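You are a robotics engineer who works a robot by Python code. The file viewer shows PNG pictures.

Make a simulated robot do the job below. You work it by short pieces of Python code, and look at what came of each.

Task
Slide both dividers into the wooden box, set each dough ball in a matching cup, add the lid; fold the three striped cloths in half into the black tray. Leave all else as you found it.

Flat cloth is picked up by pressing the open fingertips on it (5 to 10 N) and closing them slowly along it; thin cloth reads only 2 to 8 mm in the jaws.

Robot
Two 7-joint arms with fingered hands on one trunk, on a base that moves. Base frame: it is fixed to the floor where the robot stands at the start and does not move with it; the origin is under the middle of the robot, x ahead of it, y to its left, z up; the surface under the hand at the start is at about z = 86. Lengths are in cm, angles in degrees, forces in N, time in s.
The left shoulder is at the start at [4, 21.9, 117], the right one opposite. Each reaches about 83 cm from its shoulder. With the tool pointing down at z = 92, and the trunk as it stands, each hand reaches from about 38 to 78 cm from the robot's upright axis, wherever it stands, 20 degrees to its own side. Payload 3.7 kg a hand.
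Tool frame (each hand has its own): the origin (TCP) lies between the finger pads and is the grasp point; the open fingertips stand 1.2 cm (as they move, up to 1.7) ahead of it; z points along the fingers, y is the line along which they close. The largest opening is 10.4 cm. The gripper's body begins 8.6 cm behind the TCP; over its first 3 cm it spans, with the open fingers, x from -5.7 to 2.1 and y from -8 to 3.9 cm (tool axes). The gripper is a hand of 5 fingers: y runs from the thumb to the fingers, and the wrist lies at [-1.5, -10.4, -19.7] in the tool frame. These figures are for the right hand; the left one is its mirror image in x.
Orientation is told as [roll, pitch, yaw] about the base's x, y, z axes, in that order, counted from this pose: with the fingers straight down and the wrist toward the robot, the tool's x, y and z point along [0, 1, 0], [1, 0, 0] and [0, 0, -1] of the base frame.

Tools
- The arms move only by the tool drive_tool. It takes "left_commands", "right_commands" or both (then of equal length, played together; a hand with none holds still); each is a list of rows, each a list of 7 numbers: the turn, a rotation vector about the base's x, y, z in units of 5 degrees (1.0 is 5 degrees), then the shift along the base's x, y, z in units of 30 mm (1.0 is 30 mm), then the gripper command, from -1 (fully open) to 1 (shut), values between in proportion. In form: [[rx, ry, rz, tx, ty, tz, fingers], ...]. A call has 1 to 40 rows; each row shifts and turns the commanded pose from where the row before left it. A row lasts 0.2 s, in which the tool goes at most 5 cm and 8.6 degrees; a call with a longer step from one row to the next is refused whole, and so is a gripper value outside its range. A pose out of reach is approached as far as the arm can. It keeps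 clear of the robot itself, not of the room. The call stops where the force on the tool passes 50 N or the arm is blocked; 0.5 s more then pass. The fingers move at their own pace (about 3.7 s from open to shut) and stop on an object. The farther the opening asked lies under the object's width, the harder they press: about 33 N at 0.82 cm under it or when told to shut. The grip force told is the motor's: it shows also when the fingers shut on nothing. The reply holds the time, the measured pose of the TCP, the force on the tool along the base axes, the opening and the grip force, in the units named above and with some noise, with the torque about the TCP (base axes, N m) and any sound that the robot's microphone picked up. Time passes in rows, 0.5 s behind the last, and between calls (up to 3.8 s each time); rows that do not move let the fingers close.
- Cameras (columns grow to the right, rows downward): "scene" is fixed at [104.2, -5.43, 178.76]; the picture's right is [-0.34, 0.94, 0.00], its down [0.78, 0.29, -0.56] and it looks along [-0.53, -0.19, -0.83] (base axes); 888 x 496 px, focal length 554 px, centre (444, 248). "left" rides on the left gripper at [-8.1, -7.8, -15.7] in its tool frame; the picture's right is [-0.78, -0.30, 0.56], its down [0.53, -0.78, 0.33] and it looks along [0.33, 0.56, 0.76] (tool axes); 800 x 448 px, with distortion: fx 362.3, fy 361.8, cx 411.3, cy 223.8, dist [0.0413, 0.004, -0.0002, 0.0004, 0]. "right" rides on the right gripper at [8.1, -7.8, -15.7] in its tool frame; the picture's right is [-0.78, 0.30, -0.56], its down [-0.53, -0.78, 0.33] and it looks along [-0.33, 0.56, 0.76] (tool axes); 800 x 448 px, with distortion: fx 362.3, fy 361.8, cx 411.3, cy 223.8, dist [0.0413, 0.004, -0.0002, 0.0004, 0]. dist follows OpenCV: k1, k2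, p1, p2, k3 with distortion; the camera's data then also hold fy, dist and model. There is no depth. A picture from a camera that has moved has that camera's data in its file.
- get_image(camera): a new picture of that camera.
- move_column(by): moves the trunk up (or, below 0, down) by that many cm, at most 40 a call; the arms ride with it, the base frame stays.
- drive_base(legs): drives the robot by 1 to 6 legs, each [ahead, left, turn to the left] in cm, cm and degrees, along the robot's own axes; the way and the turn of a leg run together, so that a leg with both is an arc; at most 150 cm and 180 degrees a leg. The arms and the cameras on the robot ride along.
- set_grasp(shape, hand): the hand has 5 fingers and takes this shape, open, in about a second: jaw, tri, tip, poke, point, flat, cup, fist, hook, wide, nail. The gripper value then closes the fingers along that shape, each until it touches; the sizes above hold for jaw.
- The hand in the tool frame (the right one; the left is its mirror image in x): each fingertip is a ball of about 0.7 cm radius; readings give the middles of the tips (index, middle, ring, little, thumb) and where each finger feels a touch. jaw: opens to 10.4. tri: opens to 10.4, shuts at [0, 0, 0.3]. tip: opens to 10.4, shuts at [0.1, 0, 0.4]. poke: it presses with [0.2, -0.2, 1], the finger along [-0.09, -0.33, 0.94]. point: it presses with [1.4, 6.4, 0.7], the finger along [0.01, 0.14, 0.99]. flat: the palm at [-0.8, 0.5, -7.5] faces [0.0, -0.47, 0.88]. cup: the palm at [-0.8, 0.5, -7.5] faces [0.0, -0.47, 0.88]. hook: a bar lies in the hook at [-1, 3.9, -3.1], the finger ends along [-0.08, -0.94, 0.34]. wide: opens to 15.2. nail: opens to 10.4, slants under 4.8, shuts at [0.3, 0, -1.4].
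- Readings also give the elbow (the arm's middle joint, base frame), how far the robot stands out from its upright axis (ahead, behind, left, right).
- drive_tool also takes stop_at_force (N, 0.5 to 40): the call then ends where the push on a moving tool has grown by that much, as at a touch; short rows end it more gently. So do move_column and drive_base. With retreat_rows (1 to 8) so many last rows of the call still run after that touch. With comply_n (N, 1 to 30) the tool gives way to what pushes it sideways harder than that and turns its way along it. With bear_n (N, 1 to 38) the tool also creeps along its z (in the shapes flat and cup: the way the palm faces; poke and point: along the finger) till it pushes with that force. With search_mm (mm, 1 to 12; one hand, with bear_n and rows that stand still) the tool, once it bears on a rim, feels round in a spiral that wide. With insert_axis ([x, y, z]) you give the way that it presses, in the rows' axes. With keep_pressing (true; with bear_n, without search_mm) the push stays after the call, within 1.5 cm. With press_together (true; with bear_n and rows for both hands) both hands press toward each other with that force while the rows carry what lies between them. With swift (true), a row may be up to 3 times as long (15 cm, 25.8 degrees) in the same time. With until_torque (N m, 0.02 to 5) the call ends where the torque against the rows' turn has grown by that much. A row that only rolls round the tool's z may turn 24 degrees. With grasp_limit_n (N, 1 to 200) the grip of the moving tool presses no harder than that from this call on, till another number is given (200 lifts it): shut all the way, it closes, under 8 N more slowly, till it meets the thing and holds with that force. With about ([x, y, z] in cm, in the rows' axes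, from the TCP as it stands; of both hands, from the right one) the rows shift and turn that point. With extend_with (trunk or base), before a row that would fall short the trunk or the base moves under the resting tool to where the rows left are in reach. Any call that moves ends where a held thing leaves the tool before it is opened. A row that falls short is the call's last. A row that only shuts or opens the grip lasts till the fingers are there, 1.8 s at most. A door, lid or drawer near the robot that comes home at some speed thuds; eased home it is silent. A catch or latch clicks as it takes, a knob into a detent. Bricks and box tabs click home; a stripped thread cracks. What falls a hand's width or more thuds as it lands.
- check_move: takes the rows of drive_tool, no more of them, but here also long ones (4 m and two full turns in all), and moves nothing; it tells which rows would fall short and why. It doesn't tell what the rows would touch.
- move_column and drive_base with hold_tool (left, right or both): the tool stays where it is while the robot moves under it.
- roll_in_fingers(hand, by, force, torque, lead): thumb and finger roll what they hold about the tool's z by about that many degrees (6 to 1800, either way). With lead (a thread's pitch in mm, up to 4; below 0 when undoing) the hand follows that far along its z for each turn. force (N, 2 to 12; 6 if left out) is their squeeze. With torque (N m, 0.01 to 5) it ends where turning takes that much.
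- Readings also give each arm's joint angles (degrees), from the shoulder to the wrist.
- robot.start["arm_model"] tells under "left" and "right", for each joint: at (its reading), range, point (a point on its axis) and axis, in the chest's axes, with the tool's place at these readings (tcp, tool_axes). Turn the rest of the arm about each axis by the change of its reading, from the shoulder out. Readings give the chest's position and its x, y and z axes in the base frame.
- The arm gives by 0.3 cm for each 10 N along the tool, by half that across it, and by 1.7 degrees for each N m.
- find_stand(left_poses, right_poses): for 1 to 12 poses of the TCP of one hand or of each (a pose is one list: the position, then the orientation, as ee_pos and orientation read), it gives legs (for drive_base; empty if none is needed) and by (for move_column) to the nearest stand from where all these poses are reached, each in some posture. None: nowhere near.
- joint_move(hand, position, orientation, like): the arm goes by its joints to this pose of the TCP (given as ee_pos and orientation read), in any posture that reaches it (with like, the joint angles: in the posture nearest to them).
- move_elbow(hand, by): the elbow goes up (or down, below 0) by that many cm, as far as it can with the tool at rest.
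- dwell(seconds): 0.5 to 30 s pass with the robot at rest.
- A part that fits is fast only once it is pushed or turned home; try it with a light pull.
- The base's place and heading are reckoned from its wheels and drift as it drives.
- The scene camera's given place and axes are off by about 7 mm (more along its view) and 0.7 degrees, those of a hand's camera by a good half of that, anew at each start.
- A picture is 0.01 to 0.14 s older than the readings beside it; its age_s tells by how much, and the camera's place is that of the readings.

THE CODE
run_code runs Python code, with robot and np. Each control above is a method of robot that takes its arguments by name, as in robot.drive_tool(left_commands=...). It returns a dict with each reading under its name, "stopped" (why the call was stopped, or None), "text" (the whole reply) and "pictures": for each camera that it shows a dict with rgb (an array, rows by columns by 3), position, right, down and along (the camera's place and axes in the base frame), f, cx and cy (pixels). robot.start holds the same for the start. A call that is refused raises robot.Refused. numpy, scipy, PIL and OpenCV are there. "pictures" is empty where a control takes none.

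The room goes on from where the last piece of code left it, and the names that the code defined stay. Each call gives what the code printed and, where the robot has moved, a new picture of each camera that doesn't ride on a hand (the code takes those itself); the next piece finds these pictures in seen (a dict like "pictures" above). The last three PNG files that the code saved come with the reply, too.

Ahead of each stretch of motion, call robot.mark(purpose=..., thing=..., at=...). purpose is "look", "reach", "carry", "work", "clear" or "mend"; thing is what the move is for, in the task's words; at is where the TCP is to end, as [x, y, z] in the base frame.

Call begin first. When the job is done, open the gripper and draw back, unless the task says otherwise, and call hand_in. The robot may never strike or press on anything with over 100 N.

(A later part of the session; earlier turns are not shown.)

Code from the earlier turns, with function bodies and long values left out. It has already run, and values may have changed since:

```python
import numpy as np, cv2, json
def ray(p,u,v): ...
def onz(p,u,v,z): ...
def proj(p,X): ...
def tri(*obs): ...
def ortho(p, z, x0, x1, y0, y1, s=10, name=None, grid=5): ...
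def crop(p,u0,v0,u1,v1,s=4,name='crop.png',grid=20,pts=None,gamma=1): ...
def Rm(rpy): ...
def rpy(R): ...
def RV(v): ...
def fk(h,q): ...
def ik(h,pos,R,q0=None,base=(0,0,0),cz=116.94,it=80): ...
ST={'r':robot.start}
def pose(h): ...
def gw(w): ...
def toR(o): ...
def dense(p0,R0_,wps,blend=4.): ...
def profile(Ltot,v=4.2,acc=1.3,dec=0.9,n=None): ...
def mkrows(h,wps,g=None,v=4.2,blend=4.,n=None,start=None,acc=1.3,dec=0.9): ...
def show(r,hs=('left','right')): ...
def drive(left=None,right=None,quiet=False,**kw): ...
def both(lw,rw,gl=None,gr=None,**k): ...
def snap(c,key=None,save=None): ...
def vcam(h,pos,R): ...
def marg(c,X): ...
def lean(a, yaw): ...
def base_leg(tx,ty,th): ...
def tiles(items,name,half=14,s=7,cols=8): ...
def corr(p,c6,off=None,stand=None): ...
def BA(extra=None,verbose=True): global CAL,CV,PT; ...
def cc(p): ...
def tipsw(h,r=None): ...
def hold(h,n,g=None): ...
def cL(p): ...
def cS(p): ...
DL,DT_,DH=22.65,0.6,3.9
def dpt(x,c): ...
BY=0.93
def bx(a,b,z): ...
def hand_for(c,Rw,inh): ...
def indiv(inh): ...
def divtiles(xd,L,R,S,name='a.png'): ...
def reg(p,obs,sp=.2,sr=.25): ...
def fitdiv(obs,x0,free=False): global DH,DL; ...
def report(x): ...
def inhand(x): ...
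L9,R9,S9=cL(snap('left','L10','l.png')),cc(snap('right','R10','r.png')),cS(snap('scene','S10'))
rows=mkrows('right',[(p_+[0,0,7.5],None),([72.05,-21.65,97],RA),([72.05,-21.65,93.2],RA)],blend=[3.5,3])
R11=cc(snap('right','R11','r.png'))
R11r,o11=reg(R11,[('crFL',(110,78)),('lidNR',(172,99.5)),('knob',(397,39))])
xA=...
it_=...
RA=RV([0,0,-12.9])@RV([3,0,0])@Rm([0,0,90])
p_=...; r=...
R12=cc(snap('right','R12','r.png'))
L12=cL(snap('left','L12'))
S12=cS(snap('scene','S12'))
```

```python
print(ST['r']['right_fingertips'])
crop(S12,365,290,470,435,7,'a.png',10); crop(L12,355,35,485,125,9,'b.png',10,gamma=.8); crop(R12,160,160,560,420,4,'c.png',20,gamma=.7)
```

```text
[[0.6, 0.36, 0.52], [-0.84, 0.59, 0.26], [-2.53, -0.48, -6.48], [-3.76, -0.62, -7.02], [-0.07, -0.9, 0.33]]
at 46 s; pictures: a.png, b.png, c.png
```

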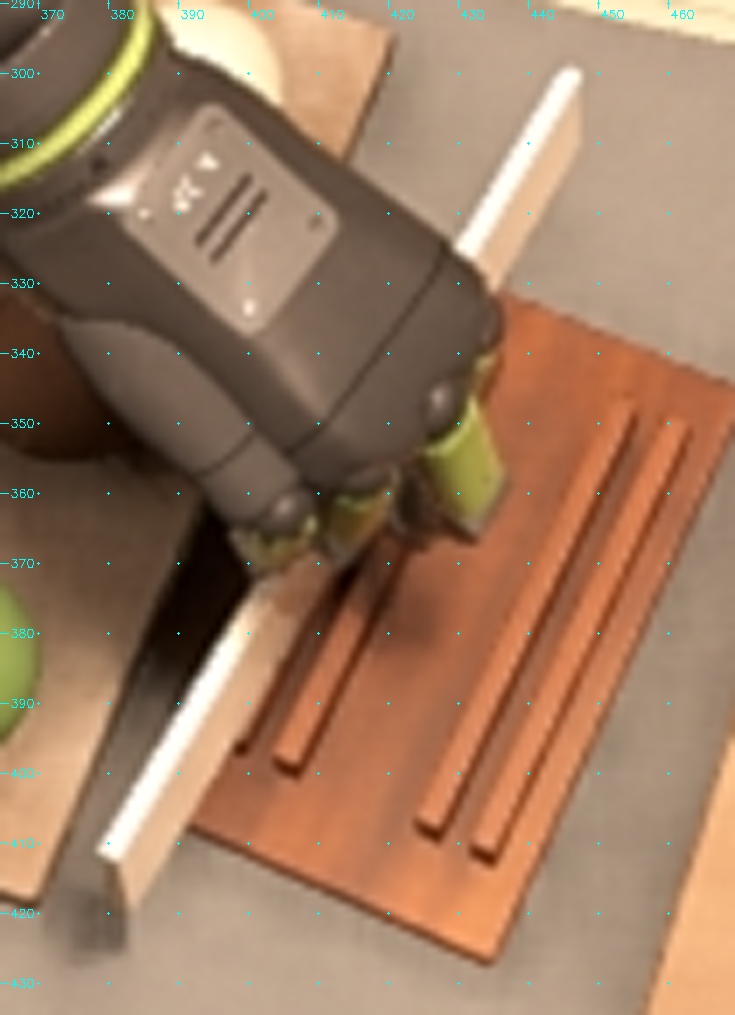

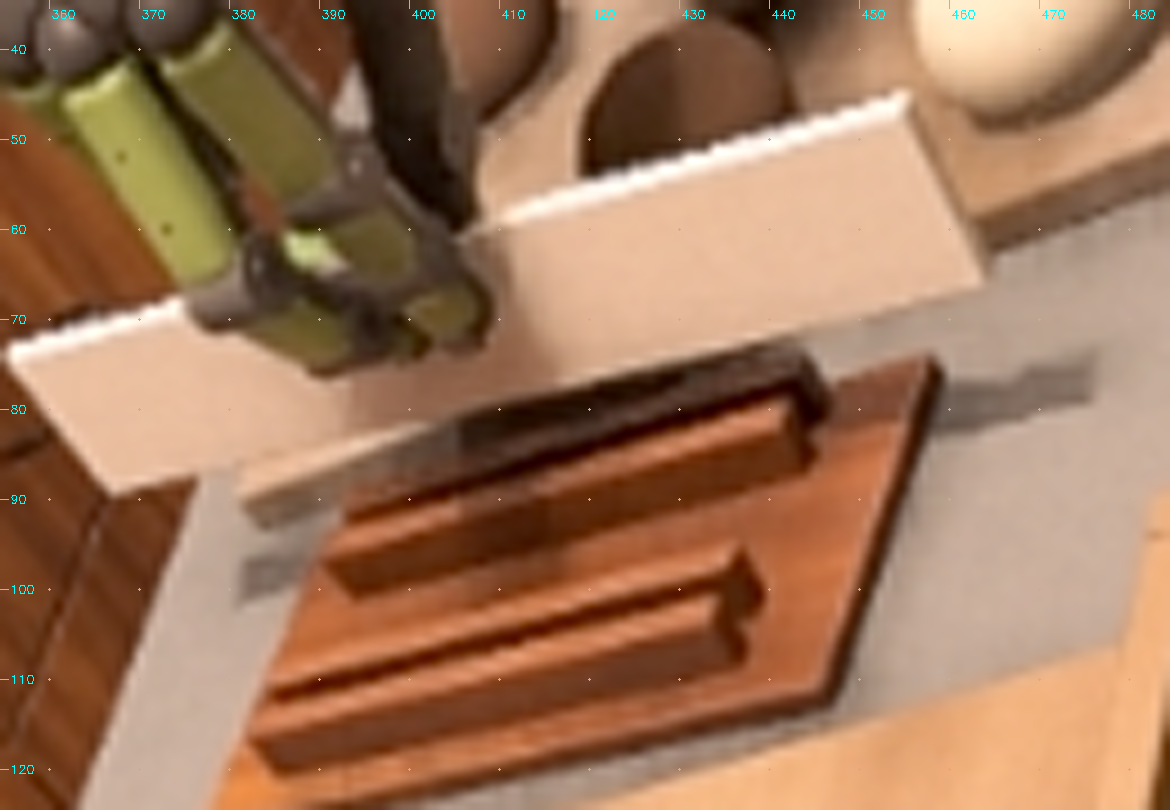

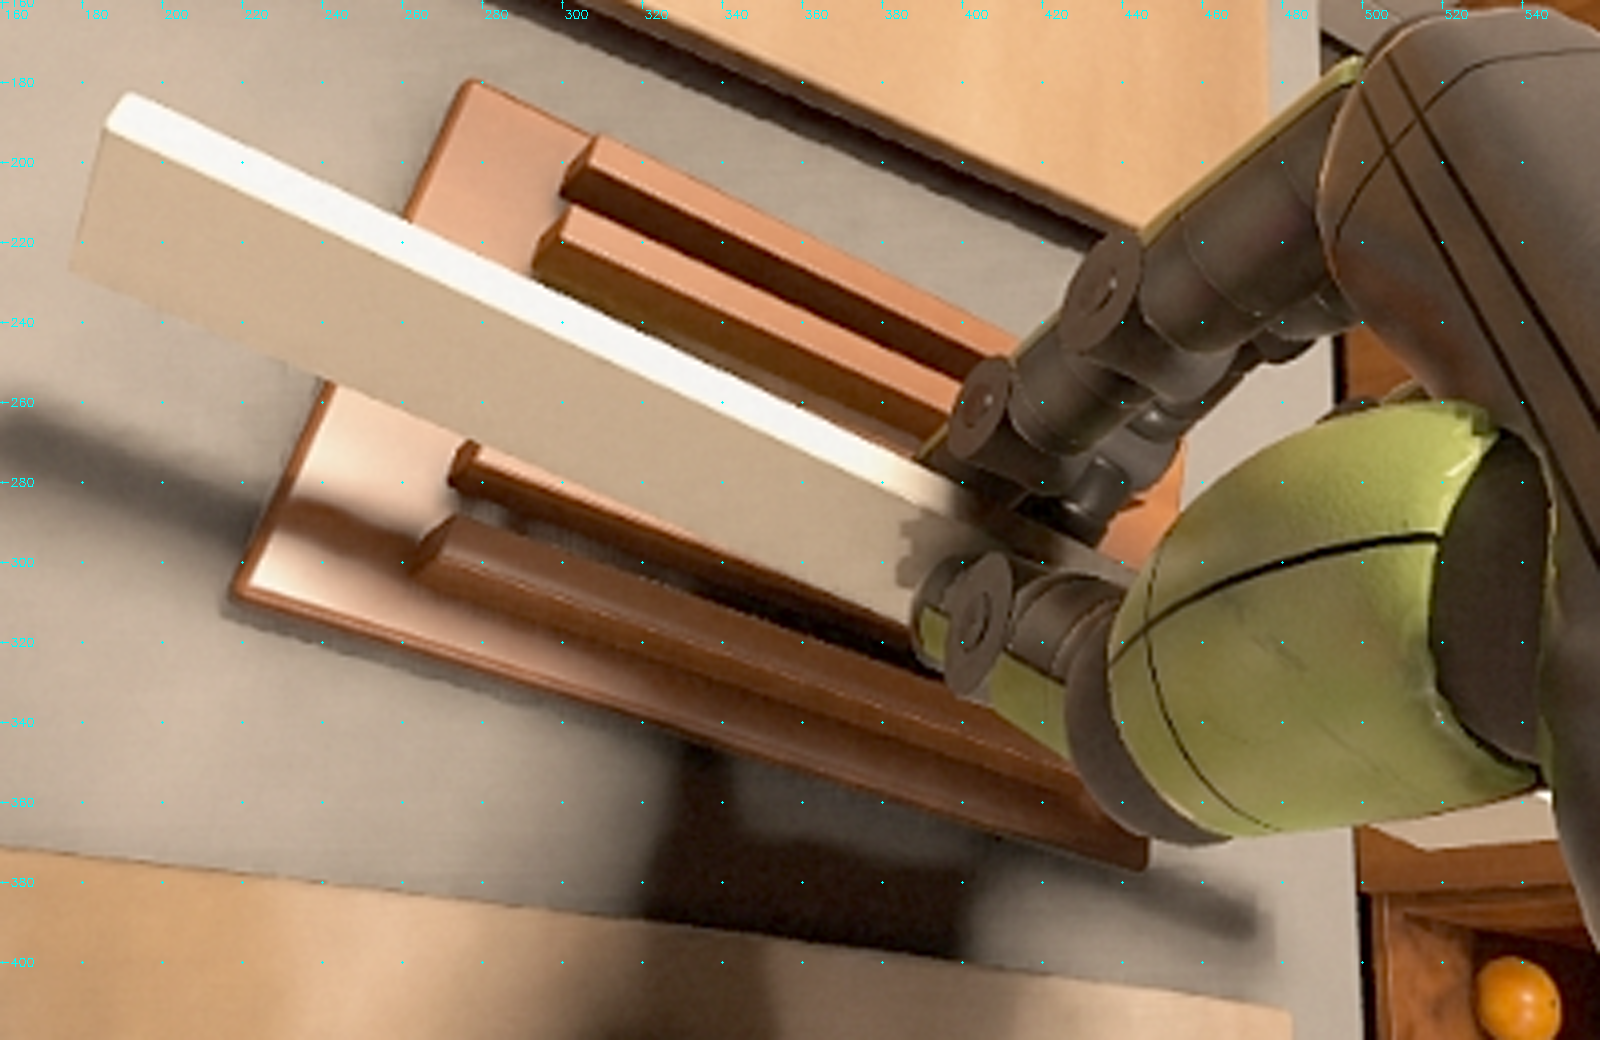

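```python
R12r=corr(R12,np.zeros(6),o11)
x12=fitdiv([(S12,(-1,0,1),(446.3,299.5),1),(S12,(1,0,1),(380,411.8),1),(S12,(1,1,-1),(383,420),.7),(L12,(-1,1,1),(455.3,46.3),1),(L12,(-1,1,-1),(464,66),1),(L12,(1,1,1),(355.5,74.7),1),(L12,(1,1,-1),(366.8,89.7),1),(R12r,(-1,0,1),(188.3,186.3),1),(R12r,(-1,-1,-1),(176.5,226.5),1),(R12r,(1,-1,-1),(515,371.7),1)],[72,-21.6,91,0,0,-12.5])
DA=inhand(x12); print(x12.round(2),DA[0])
ph,Rh=hand_for(bx(0,-4.6,92.3+DH/2),RV([0,0,BY]),DA); print(ph,rpy(Rh))
robot.mark(purpose="carry",thing="second divider",at=ph.round(1).tolist())
rows=mkrows('right',[([71,-21,98],None),(ph+[2,-1.5,2],Rh),(ph,Rh)],v=3.6,blend=[2.5,2],acc=.7,dec=.5)
r=drive(right=rows+hold('right',1))
L13,R13,S13=cL(snap('left','L13','l.png')),cc(snap('right','R13','r.png')),cS(snap('scene','S13'))
def divtiles(xd,L,R,S,name='a.png'):
    it_=[(f'L {c}',L,proj(L,dpt(xd,c))[0]) for c in[(-1,1,1),(-1,1,-1),(1,1,1),(1,1,-1)]]
    it_+=[(f'R {c}',R,proj(R,dpt(xd,c))[0]) for c in[(-1,-1,1),(-1,-1,-1),(1,-1,-1)]]
    it_+=[(f'S {c}',S,proj(S,dpt(xd,c))[0]) for c in[(1,0,1),(-1,0,1)]]
    it_+=[(f'R {k}',R,proj(R,PT[k])[0]) for k in['boxNL','iNL','nr1','nr3','iNR','boxNR']]
    it_+=[(f'L {k}',L,proj(L,PT[k])[0]) for k in['boxNL','boxFL','nr4','fr4','boxNR']]
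    tiles(it_,name,half=15,s=10,cols=5)
xd=indiv(DA); report(xd); divtiles(xd,L13,R13,S13)
```

```text
res [-0.2 -0.   0.2 -0.6  1.   0.  -1.2  0.2 -0.4  0.3 -0.1  0.4  0.   0.5
 -0.2  0.  -0.1 -0.   0.2  0.4] 22.49711991678254 3.8087496070402427
[ 72.07 -21.94  91.14   1.59  -1.16  -7.36] [-0.17042359 -0.28405527  1.49247953]
[4.22713914e+01 3.18345809e-02 9.57049850e+01] [ 0.67779873 -1.33656377 85.05444709]
t=50.3 stopped=None base=[9.21, -17.7, 24.5] cz=121.97
 right: [42.21, 0.12, 95.83] [0.9, -1.2, 85.2] F=[0.0, 0.2, -0.4] M=[-0.02, 0.0, 0.01] gap=0.0 gf=20.4 q=[40, 20, -50, 123, 46, -87, 12] el=[45.2, -35.81, 99.81]
 right_touch: [[0.55, 0.09, 0.44], [-1.01, 0.11, 0.23], None, None, [-0.06, -0.35, 0.27]]
div eul [-0.11  0.23  0.15] centre [-7.000e-02 -4.510e+00  9.433e+01]
(-1, 0, -1) [-11.32  -4.55  92.47]
(1, 0, -1) [11.18 -4.49 92.38]
at 50 s; pictures: scene, l.png, r.png, a.png
```

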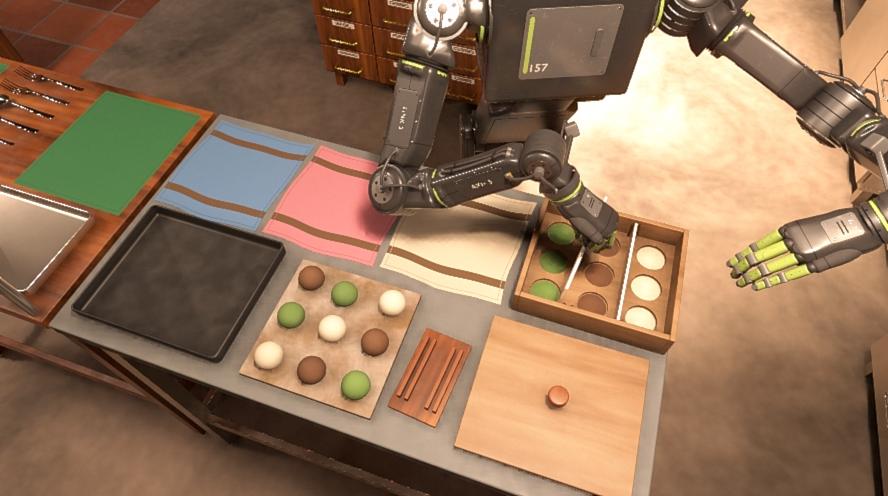

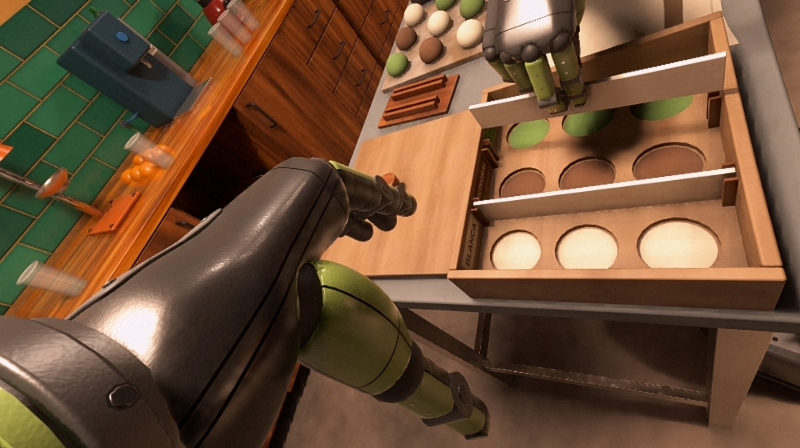

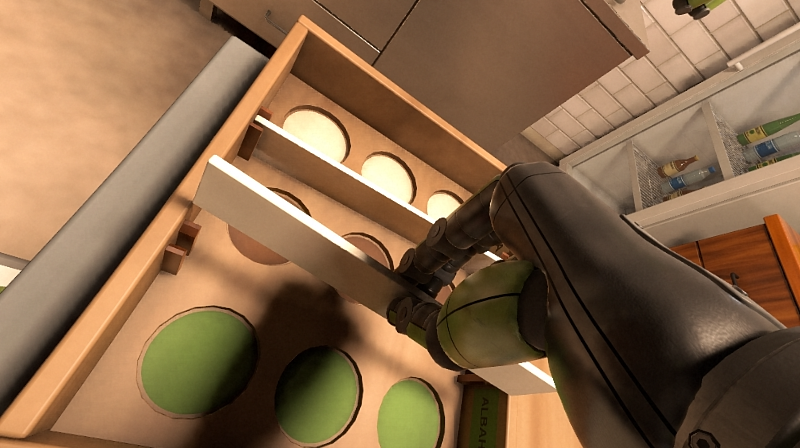

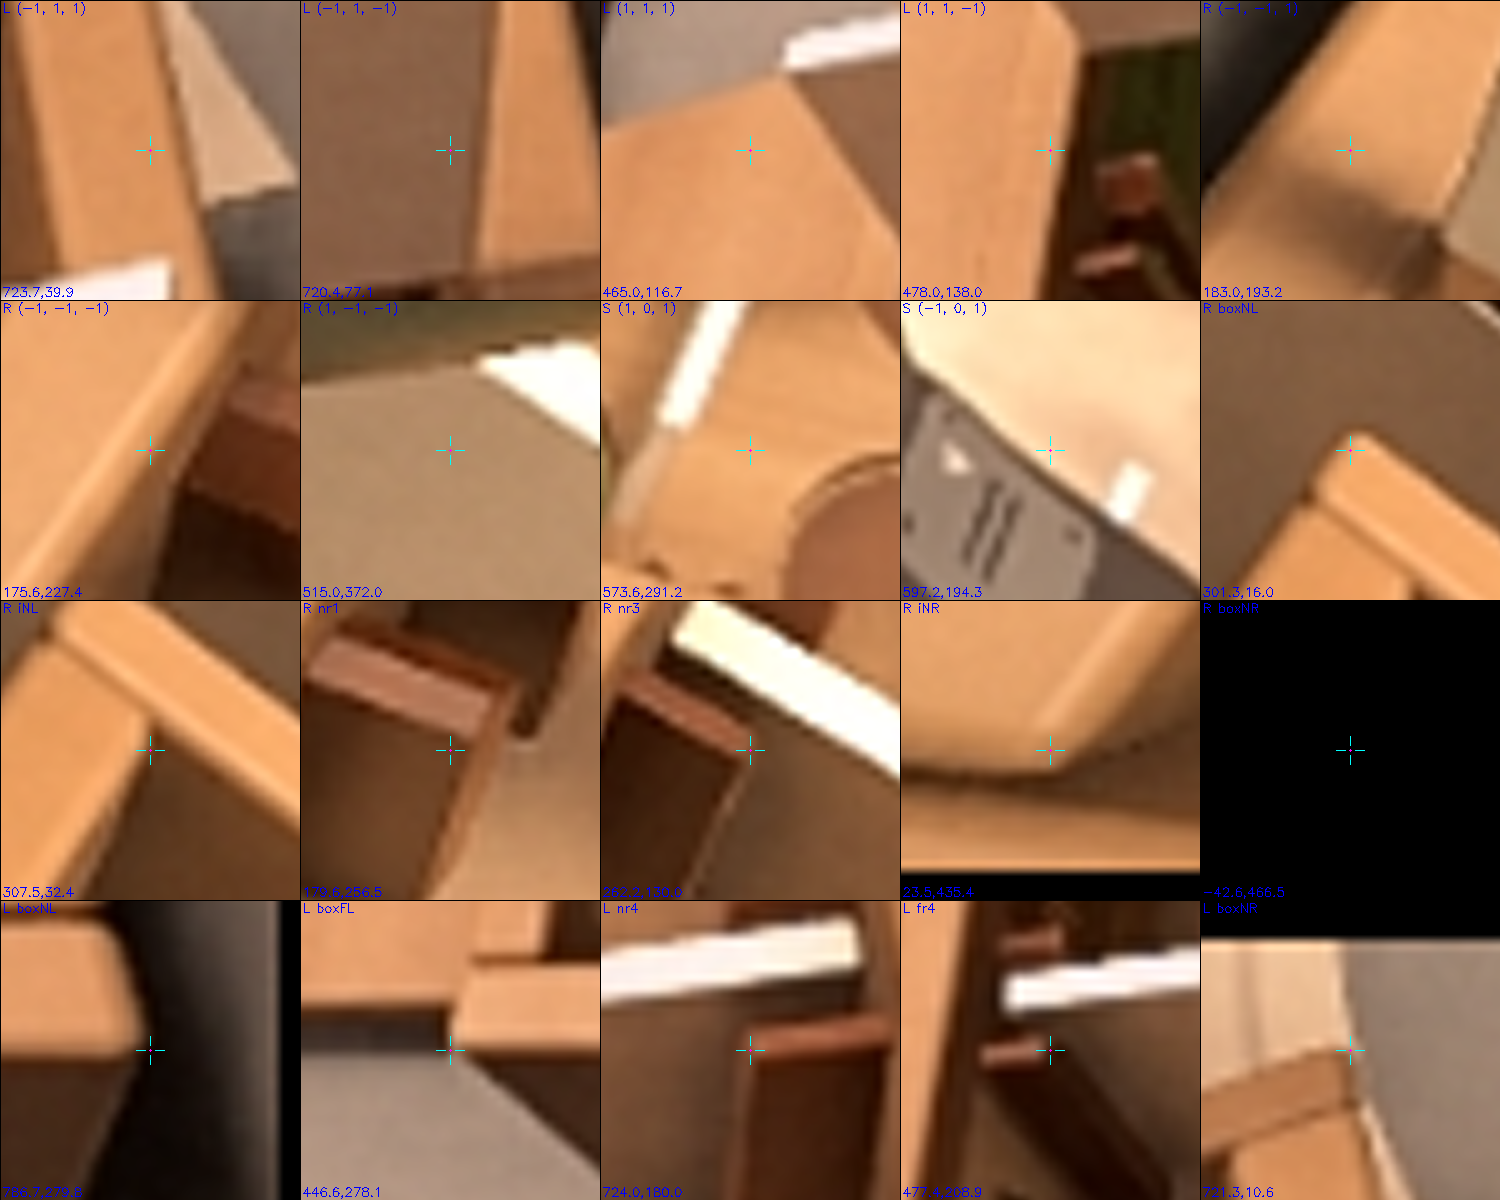

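```python
R13r,o13=reg(R13,[('boxNL',(302.3,14)),('iNL',(308,29.5)),('nr1',(183,253)),('nr3',(261.5,129.3)),('iNR',(25,437))])
x13=fitdiv([(L13,(-1,1,1),(725.7,55.5),1),(L13,(-1,1,-1),(722.5,89.5),1),(L13,(1,1,1),(468.5,108.8),1),(L13,(1,1,-1),(481,127.8),1),(R13r,(-1,-1,1),(209,160),.5),(R13r,(-1,-1,-1),(192.3,202),1),(R13r,(1,-1,-1),(509,394),.3),(S13,(1,0,1),(566,288.7),1.5),(S13,(-1,0,1),(606,195.7),1.5)],xd)
report(x13); divtiles(x13,L13,R13r,S13)
```

```text
reg [-0.07 -0.03 -0.24  0.06  0.03 -0.22] [-0.4 -0.3  0.3  0.6 -1.7  2.7  1.9 -1.   0.1 -0.5]
res [-0.3 -0.2 -0.1 -0.4 -0.2  0.1  0.6  0.7 -0.7 -0.4 -0.1 -0.3  1.3  0.5
 -0.1 -0.3 -0.2  1.8] 22.49711991678254 3.8087496070402427
div eul [-4.78  0.44 -7.64] centre [-0.16 -4.49 94.24]
(-1, 0, -1) [-11.34  -3.15  92.43]
(1, 0, -1) [10.95 -6.15 92.26]
at 50 s; pictures: a.png
```

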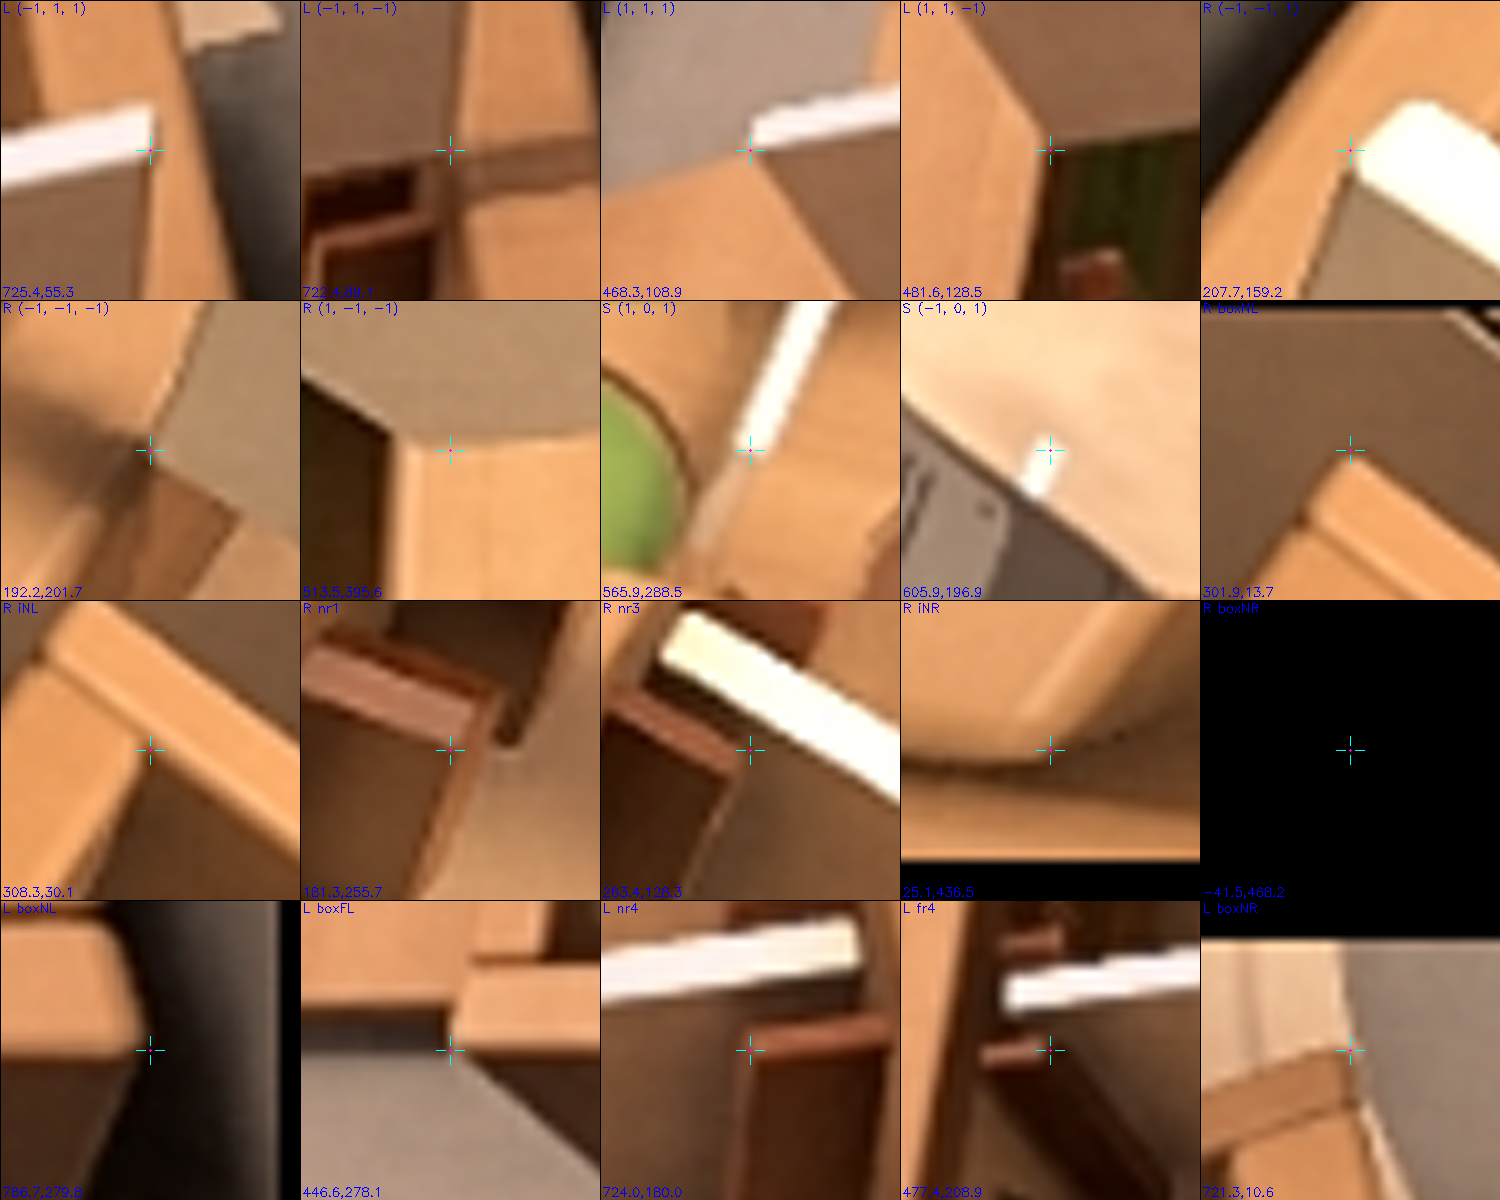

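```python
DA=inhand(x13)
ph,Rh=hand_for(bx(0,-4.6,91.85+DH/2),RV([0,0,BY]),DA); print(ph,rpy(Rh))
robot.mark(purpose="work",thing="second divider",at=ph.round(1).tolist())
r=drive(right=mkrows('right',[(ph,Rh)],v=1,acc=.35,dec=.35)+hold('right',1))
L14,R14,S14=cL(snap('left','L14')),corr(cc(snap('right','R14')),np.zeros(6),o13),cS(snap('scene','S14'))
xd=indiv(DA); report(xd); divtiles(xd,L14,R14,S14)
```

```text
[42.33007592 -0.12227376 95.3549625 ] [ 0.30177364 -5.96605135 92.86324961]
t=52.8 stopped=None base=[9.21, -17.7, 24.5] cz=121.97
 right: [42.41, -0.23, 95.29] [0.2, -5.9, 92.6] F=[-0.2, 0.2, -0.1] M=[-0.04, -0.03, 0.0] gap=0.0 gf=20.2 q=[38, 24, -49, 123, 51, -79, 2] el=[44.8, -38.39, 99.51]
 right_touch: [[0.71, 0.03, 0.35], [-0.93, 0.21, 0.36], None, None, [-0.11, -0.4, 0.28]]
div eul [-0.06 -0.1  -0.27] centre [ 8.000e-02 -4.710e+00  9.369e+01]
(-1, 0, -1) [-11.16  -4.66  91.76]
(1, 0, -1) [11.33 -4.77 91.81]
at 53 s; pictures: scene, a.png
```

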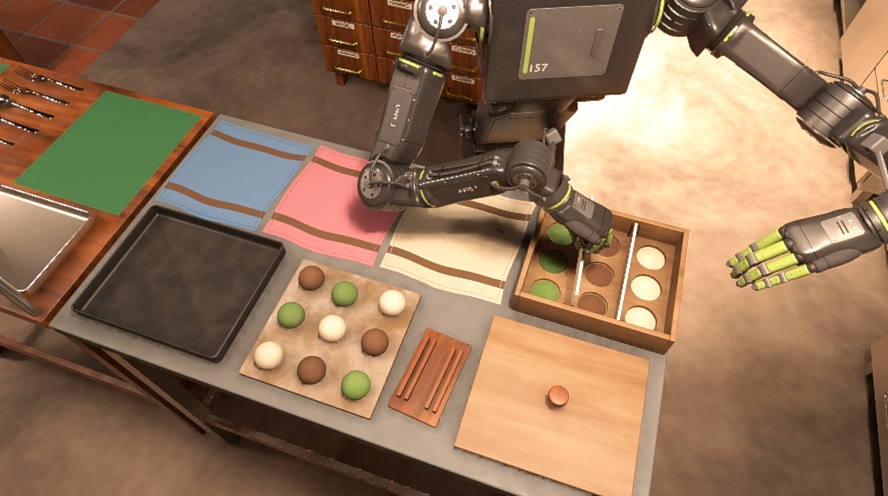

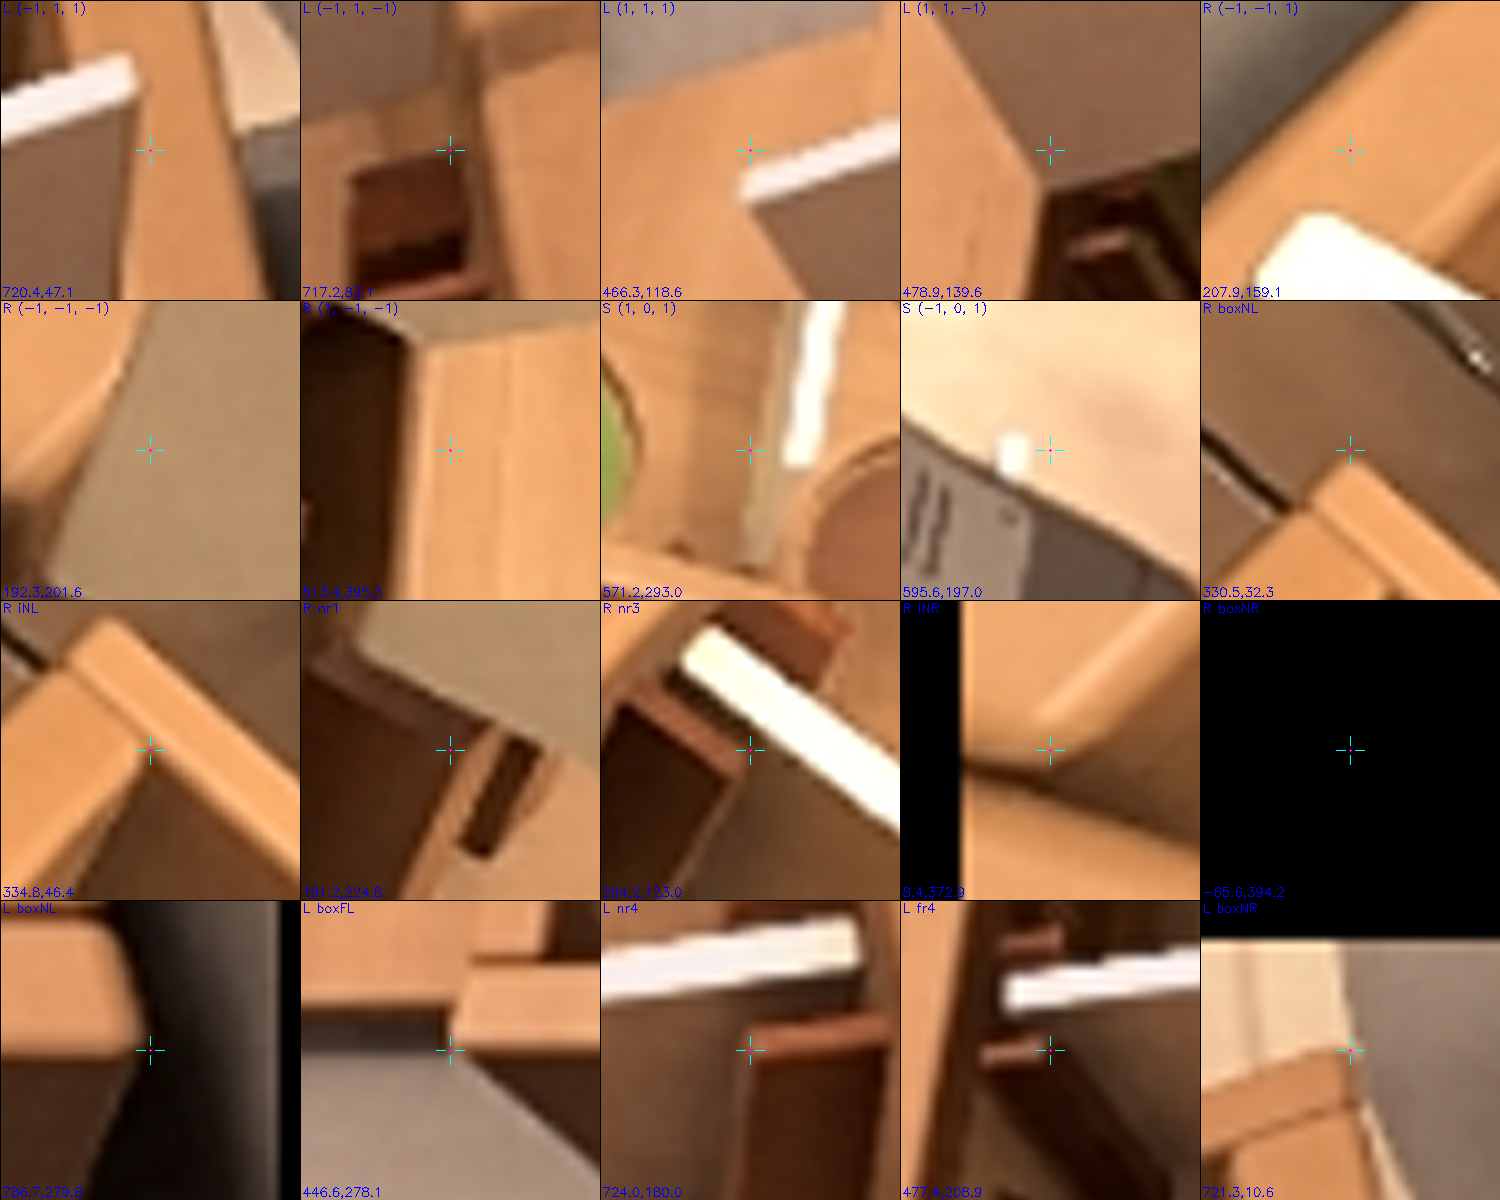

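```python
L15,R15,S15=cL(snap('left','L15')),corr(cc(snap('right','R15')),np.zeros(6),o13),cS(snap('scene','S15'))
x14=fitdiv([(L14,(-1,1,1),(719.3,41.7),1),(L14,(-1,1,-1),(716,76),.7),(L14,(1,1,1),(465.5,124),1),(L14,(1,1,-1),(478,143.8),1),(R14,(-1,-1,1),(198,172),.7),(R14,(-1,-1,-1),(181.7,215),1),(R14,(1,-1,-1),(510,385.3),.5),(S14,(1,0,1),(576,294.7),1.5),(S14,(-1,0,1),(592,195.5),1.)],xd)
report(x14); divtiles(x14,L15,R15,S15)
```

```text
res [-0.5 -0.2 -0.3  0.4  0.4  0.3  0.8  0.5 -0.1 -0.4 -0.4 -0.1  1.5 -0.1
 -0.5 -0.1 -0.2  0.8] 22.49711991678254 3.8087496070402427
div eul [-1.98  0.16  3.63] centre [ 0.1  -4.74 93.63]
(-1, 0, -1) [-11.13  -5.52  91.76]
(1, 0, -1) [11.32 -4.09 91.7 ]
at 53 s; pictures: a.png
```

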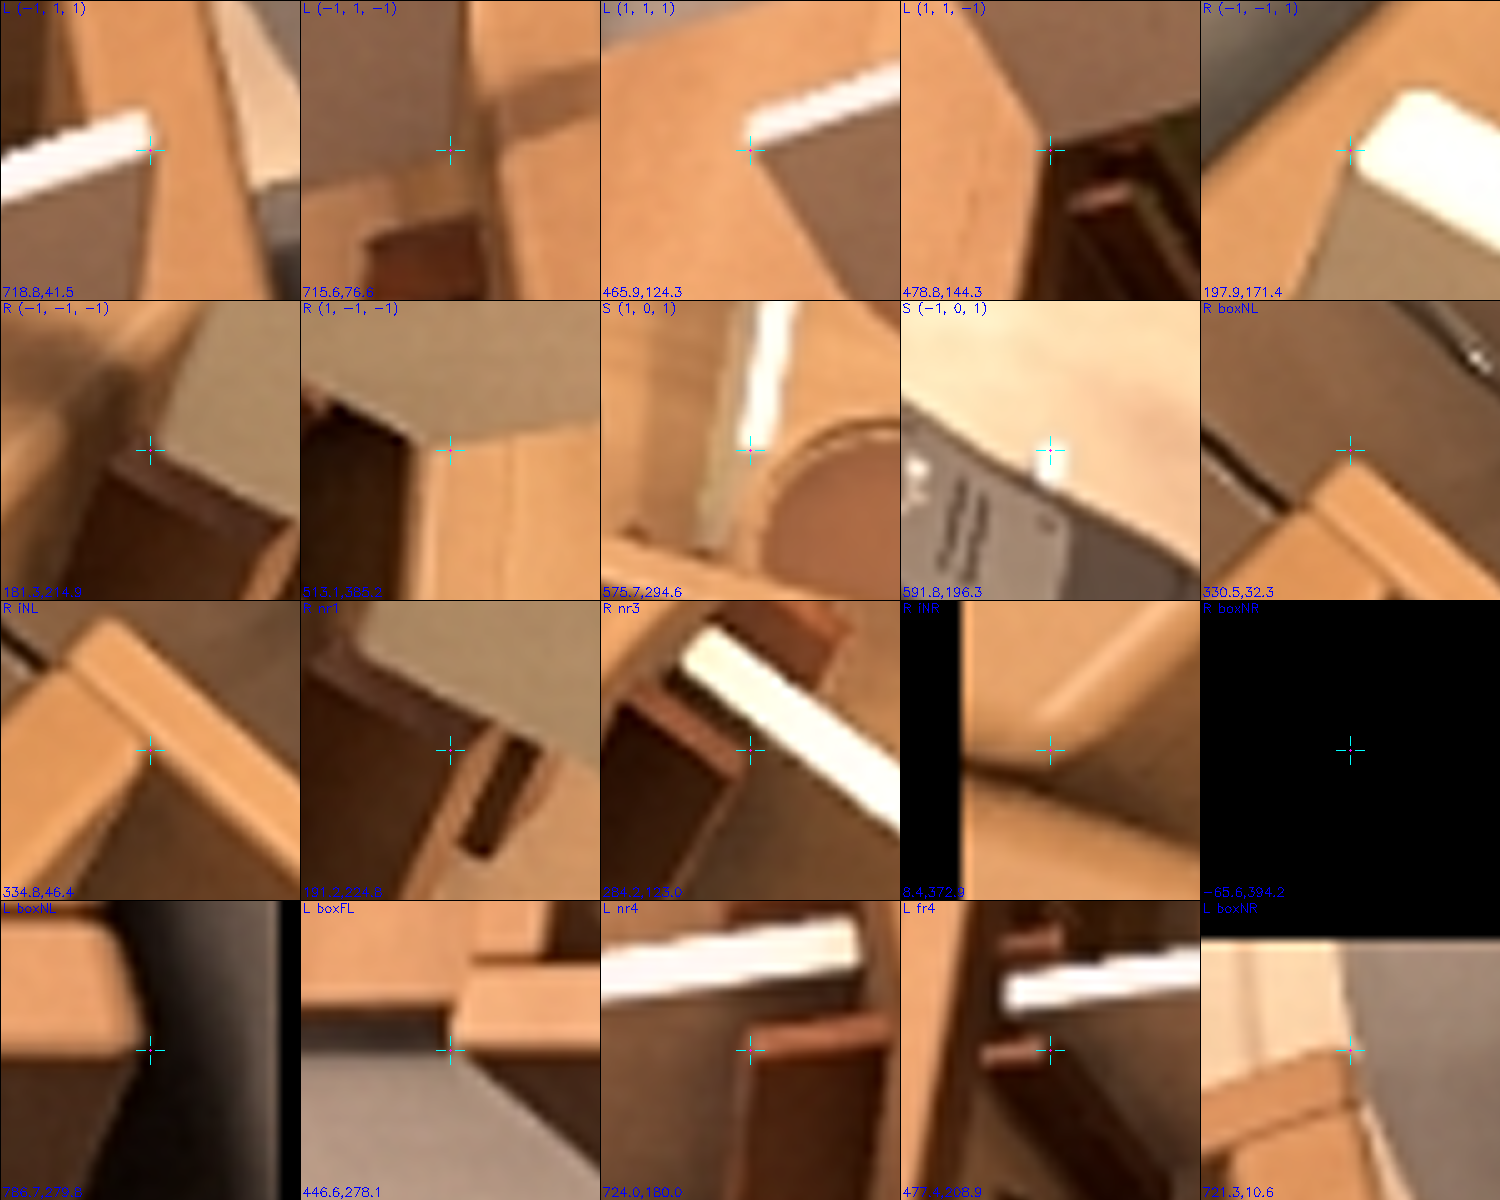

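```python
DA=inhand(x14)
ph,Rh=hand_for(bx(0,-4.6,91.15+DH/2),RV([0,0,BY])@RV([-1,0,0]),DA); print(ph,rpy(Rh))
robot.mark(purpose="work",thing="second divider",at=ph.round(1).tolist())
r=drive(right=mkrows('right',[(ph+[0,0,.5],Rh),(ph,Rh)],v=.45,acc=.15,dec=.2,blend=.3),stop_at_force=3)
L16,R16,S16=cL(snap('left','L16')),corr(cc(snap('right','R16')),np.zeros(6),o13),cS(snap('scene','S16'))
xd=indiv(DA); report(xd); divtiles(xd,L16,R16,S16)
```

```text
[42.31357031 -0.11495615 94.71677561] [ 7.47246145e-02 -6.88678575e+00  8.89776553e+01]
t=54.9 stopped=None base=[9.21, -17.7, 24.5] cz=121.97
 right: [42.31, -0.12, 94.75] [0.2, -6.8, 88.9] F=[-0.2, -0.1, 1.1] M=[-0.02, -0.05, -0.03] gap=0.0 gf=20.0 q=[36, 24, -49, 125, 47, -78, 5] el=[44.08, -38.61, 98.8]
 right_touch: [[0.75, 0.09, 0.36], [-1.03, 0.28, 0.28], None, None, [-0.34, -0.33, 0.29]]
div eul [-1.08  0.13 -0.06] centre [-1.000e-02 -4.610e+00  9.309e+01]
(-1, 0, -1) [-11.26  -4.63  91.21]
(1, 0, -1) [11.24 -4.66 91.16]
at 55 s; pictures: scene, a.png
```

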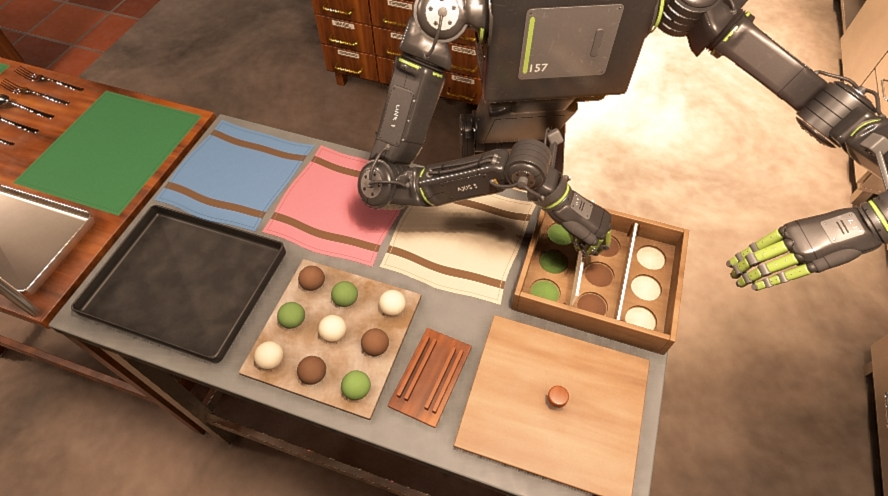

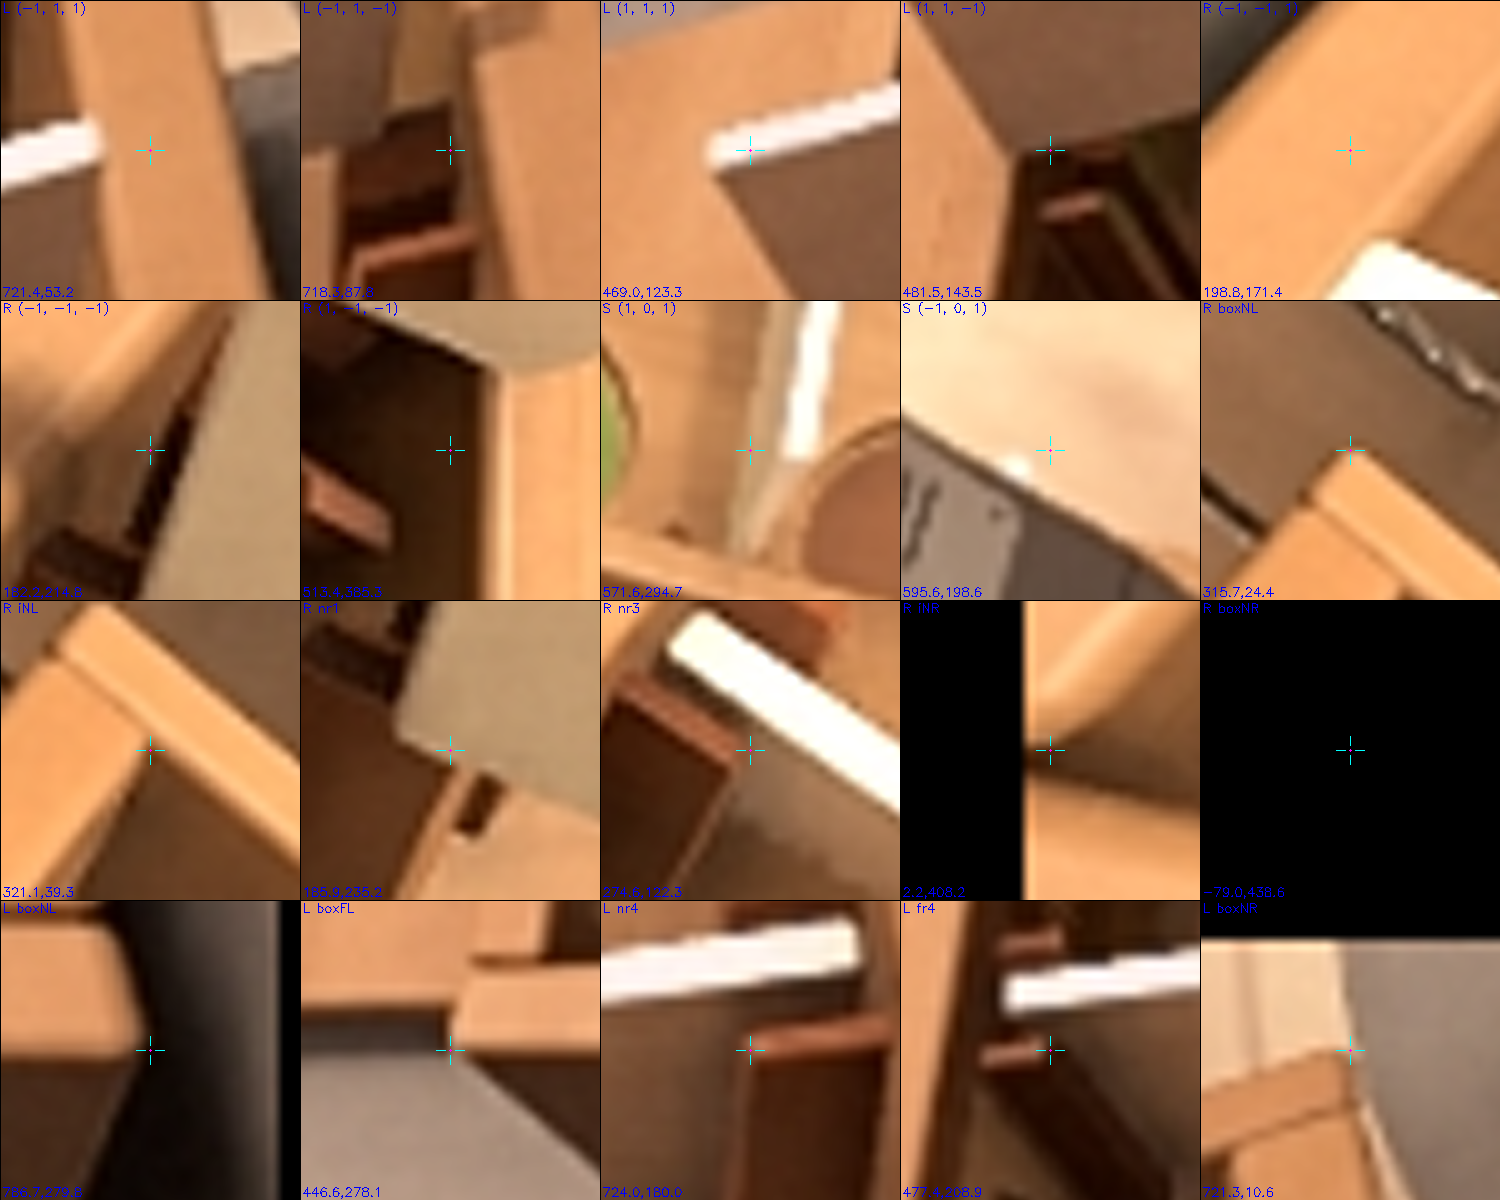

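```python
x16=fitdiv([(L16,(-1,1,1),(716.5,54.3),1),(L16,(-1,1,-1),(711.5,86),.7),(L16,(1,1,1),(465,125.7),1),(L16,(1,1,-1),(477.5,144.5),1),(R16,(-1,-1,1),(196.5,187),.5),(R16,(-1,-1,-1),(180.5,233.8),1),(R16,(1,-1,-1),(520,378),.3),(S16,(1,0,1),(576.5,295.7),1.5),(S16,(-1,0,1),(592.3,199),1.)],xd)
report(x16); print(ST['r']['right_fingertips'])
crop(R16,140,150,580,420,3,'a.png',20,gamma=.6); crop(L16,440,20,760,180,5,'b.png',20,gamma=.7)
```

```text
res [ 0.3 -0.4 -0.   0.1  0.2  0.3 -0.3  0.3  0.1 -0.  -0.1  0.   0.8  0.2
 -0.3 -0.2  0.2  1. ] 22.49711991678254 3.8087496070402427
div eul [-5.13 -1.88  3.12] centre [ 0.28 -4.59 93.16]
(-1, 0, -1) [-10.88  -5.37  90.89]
(1, 0, -1) [11.57 -4.15 91.63]
[[0.68, 0.4, 0.58], [-1.0, 0.76, 0.49], [-2.51, -0.35, -6.61], [-3.76, -0.66, -7.08], [-0.34, -0.78, 0.29]]
at 55 s; pictures: a.png, b.png
```

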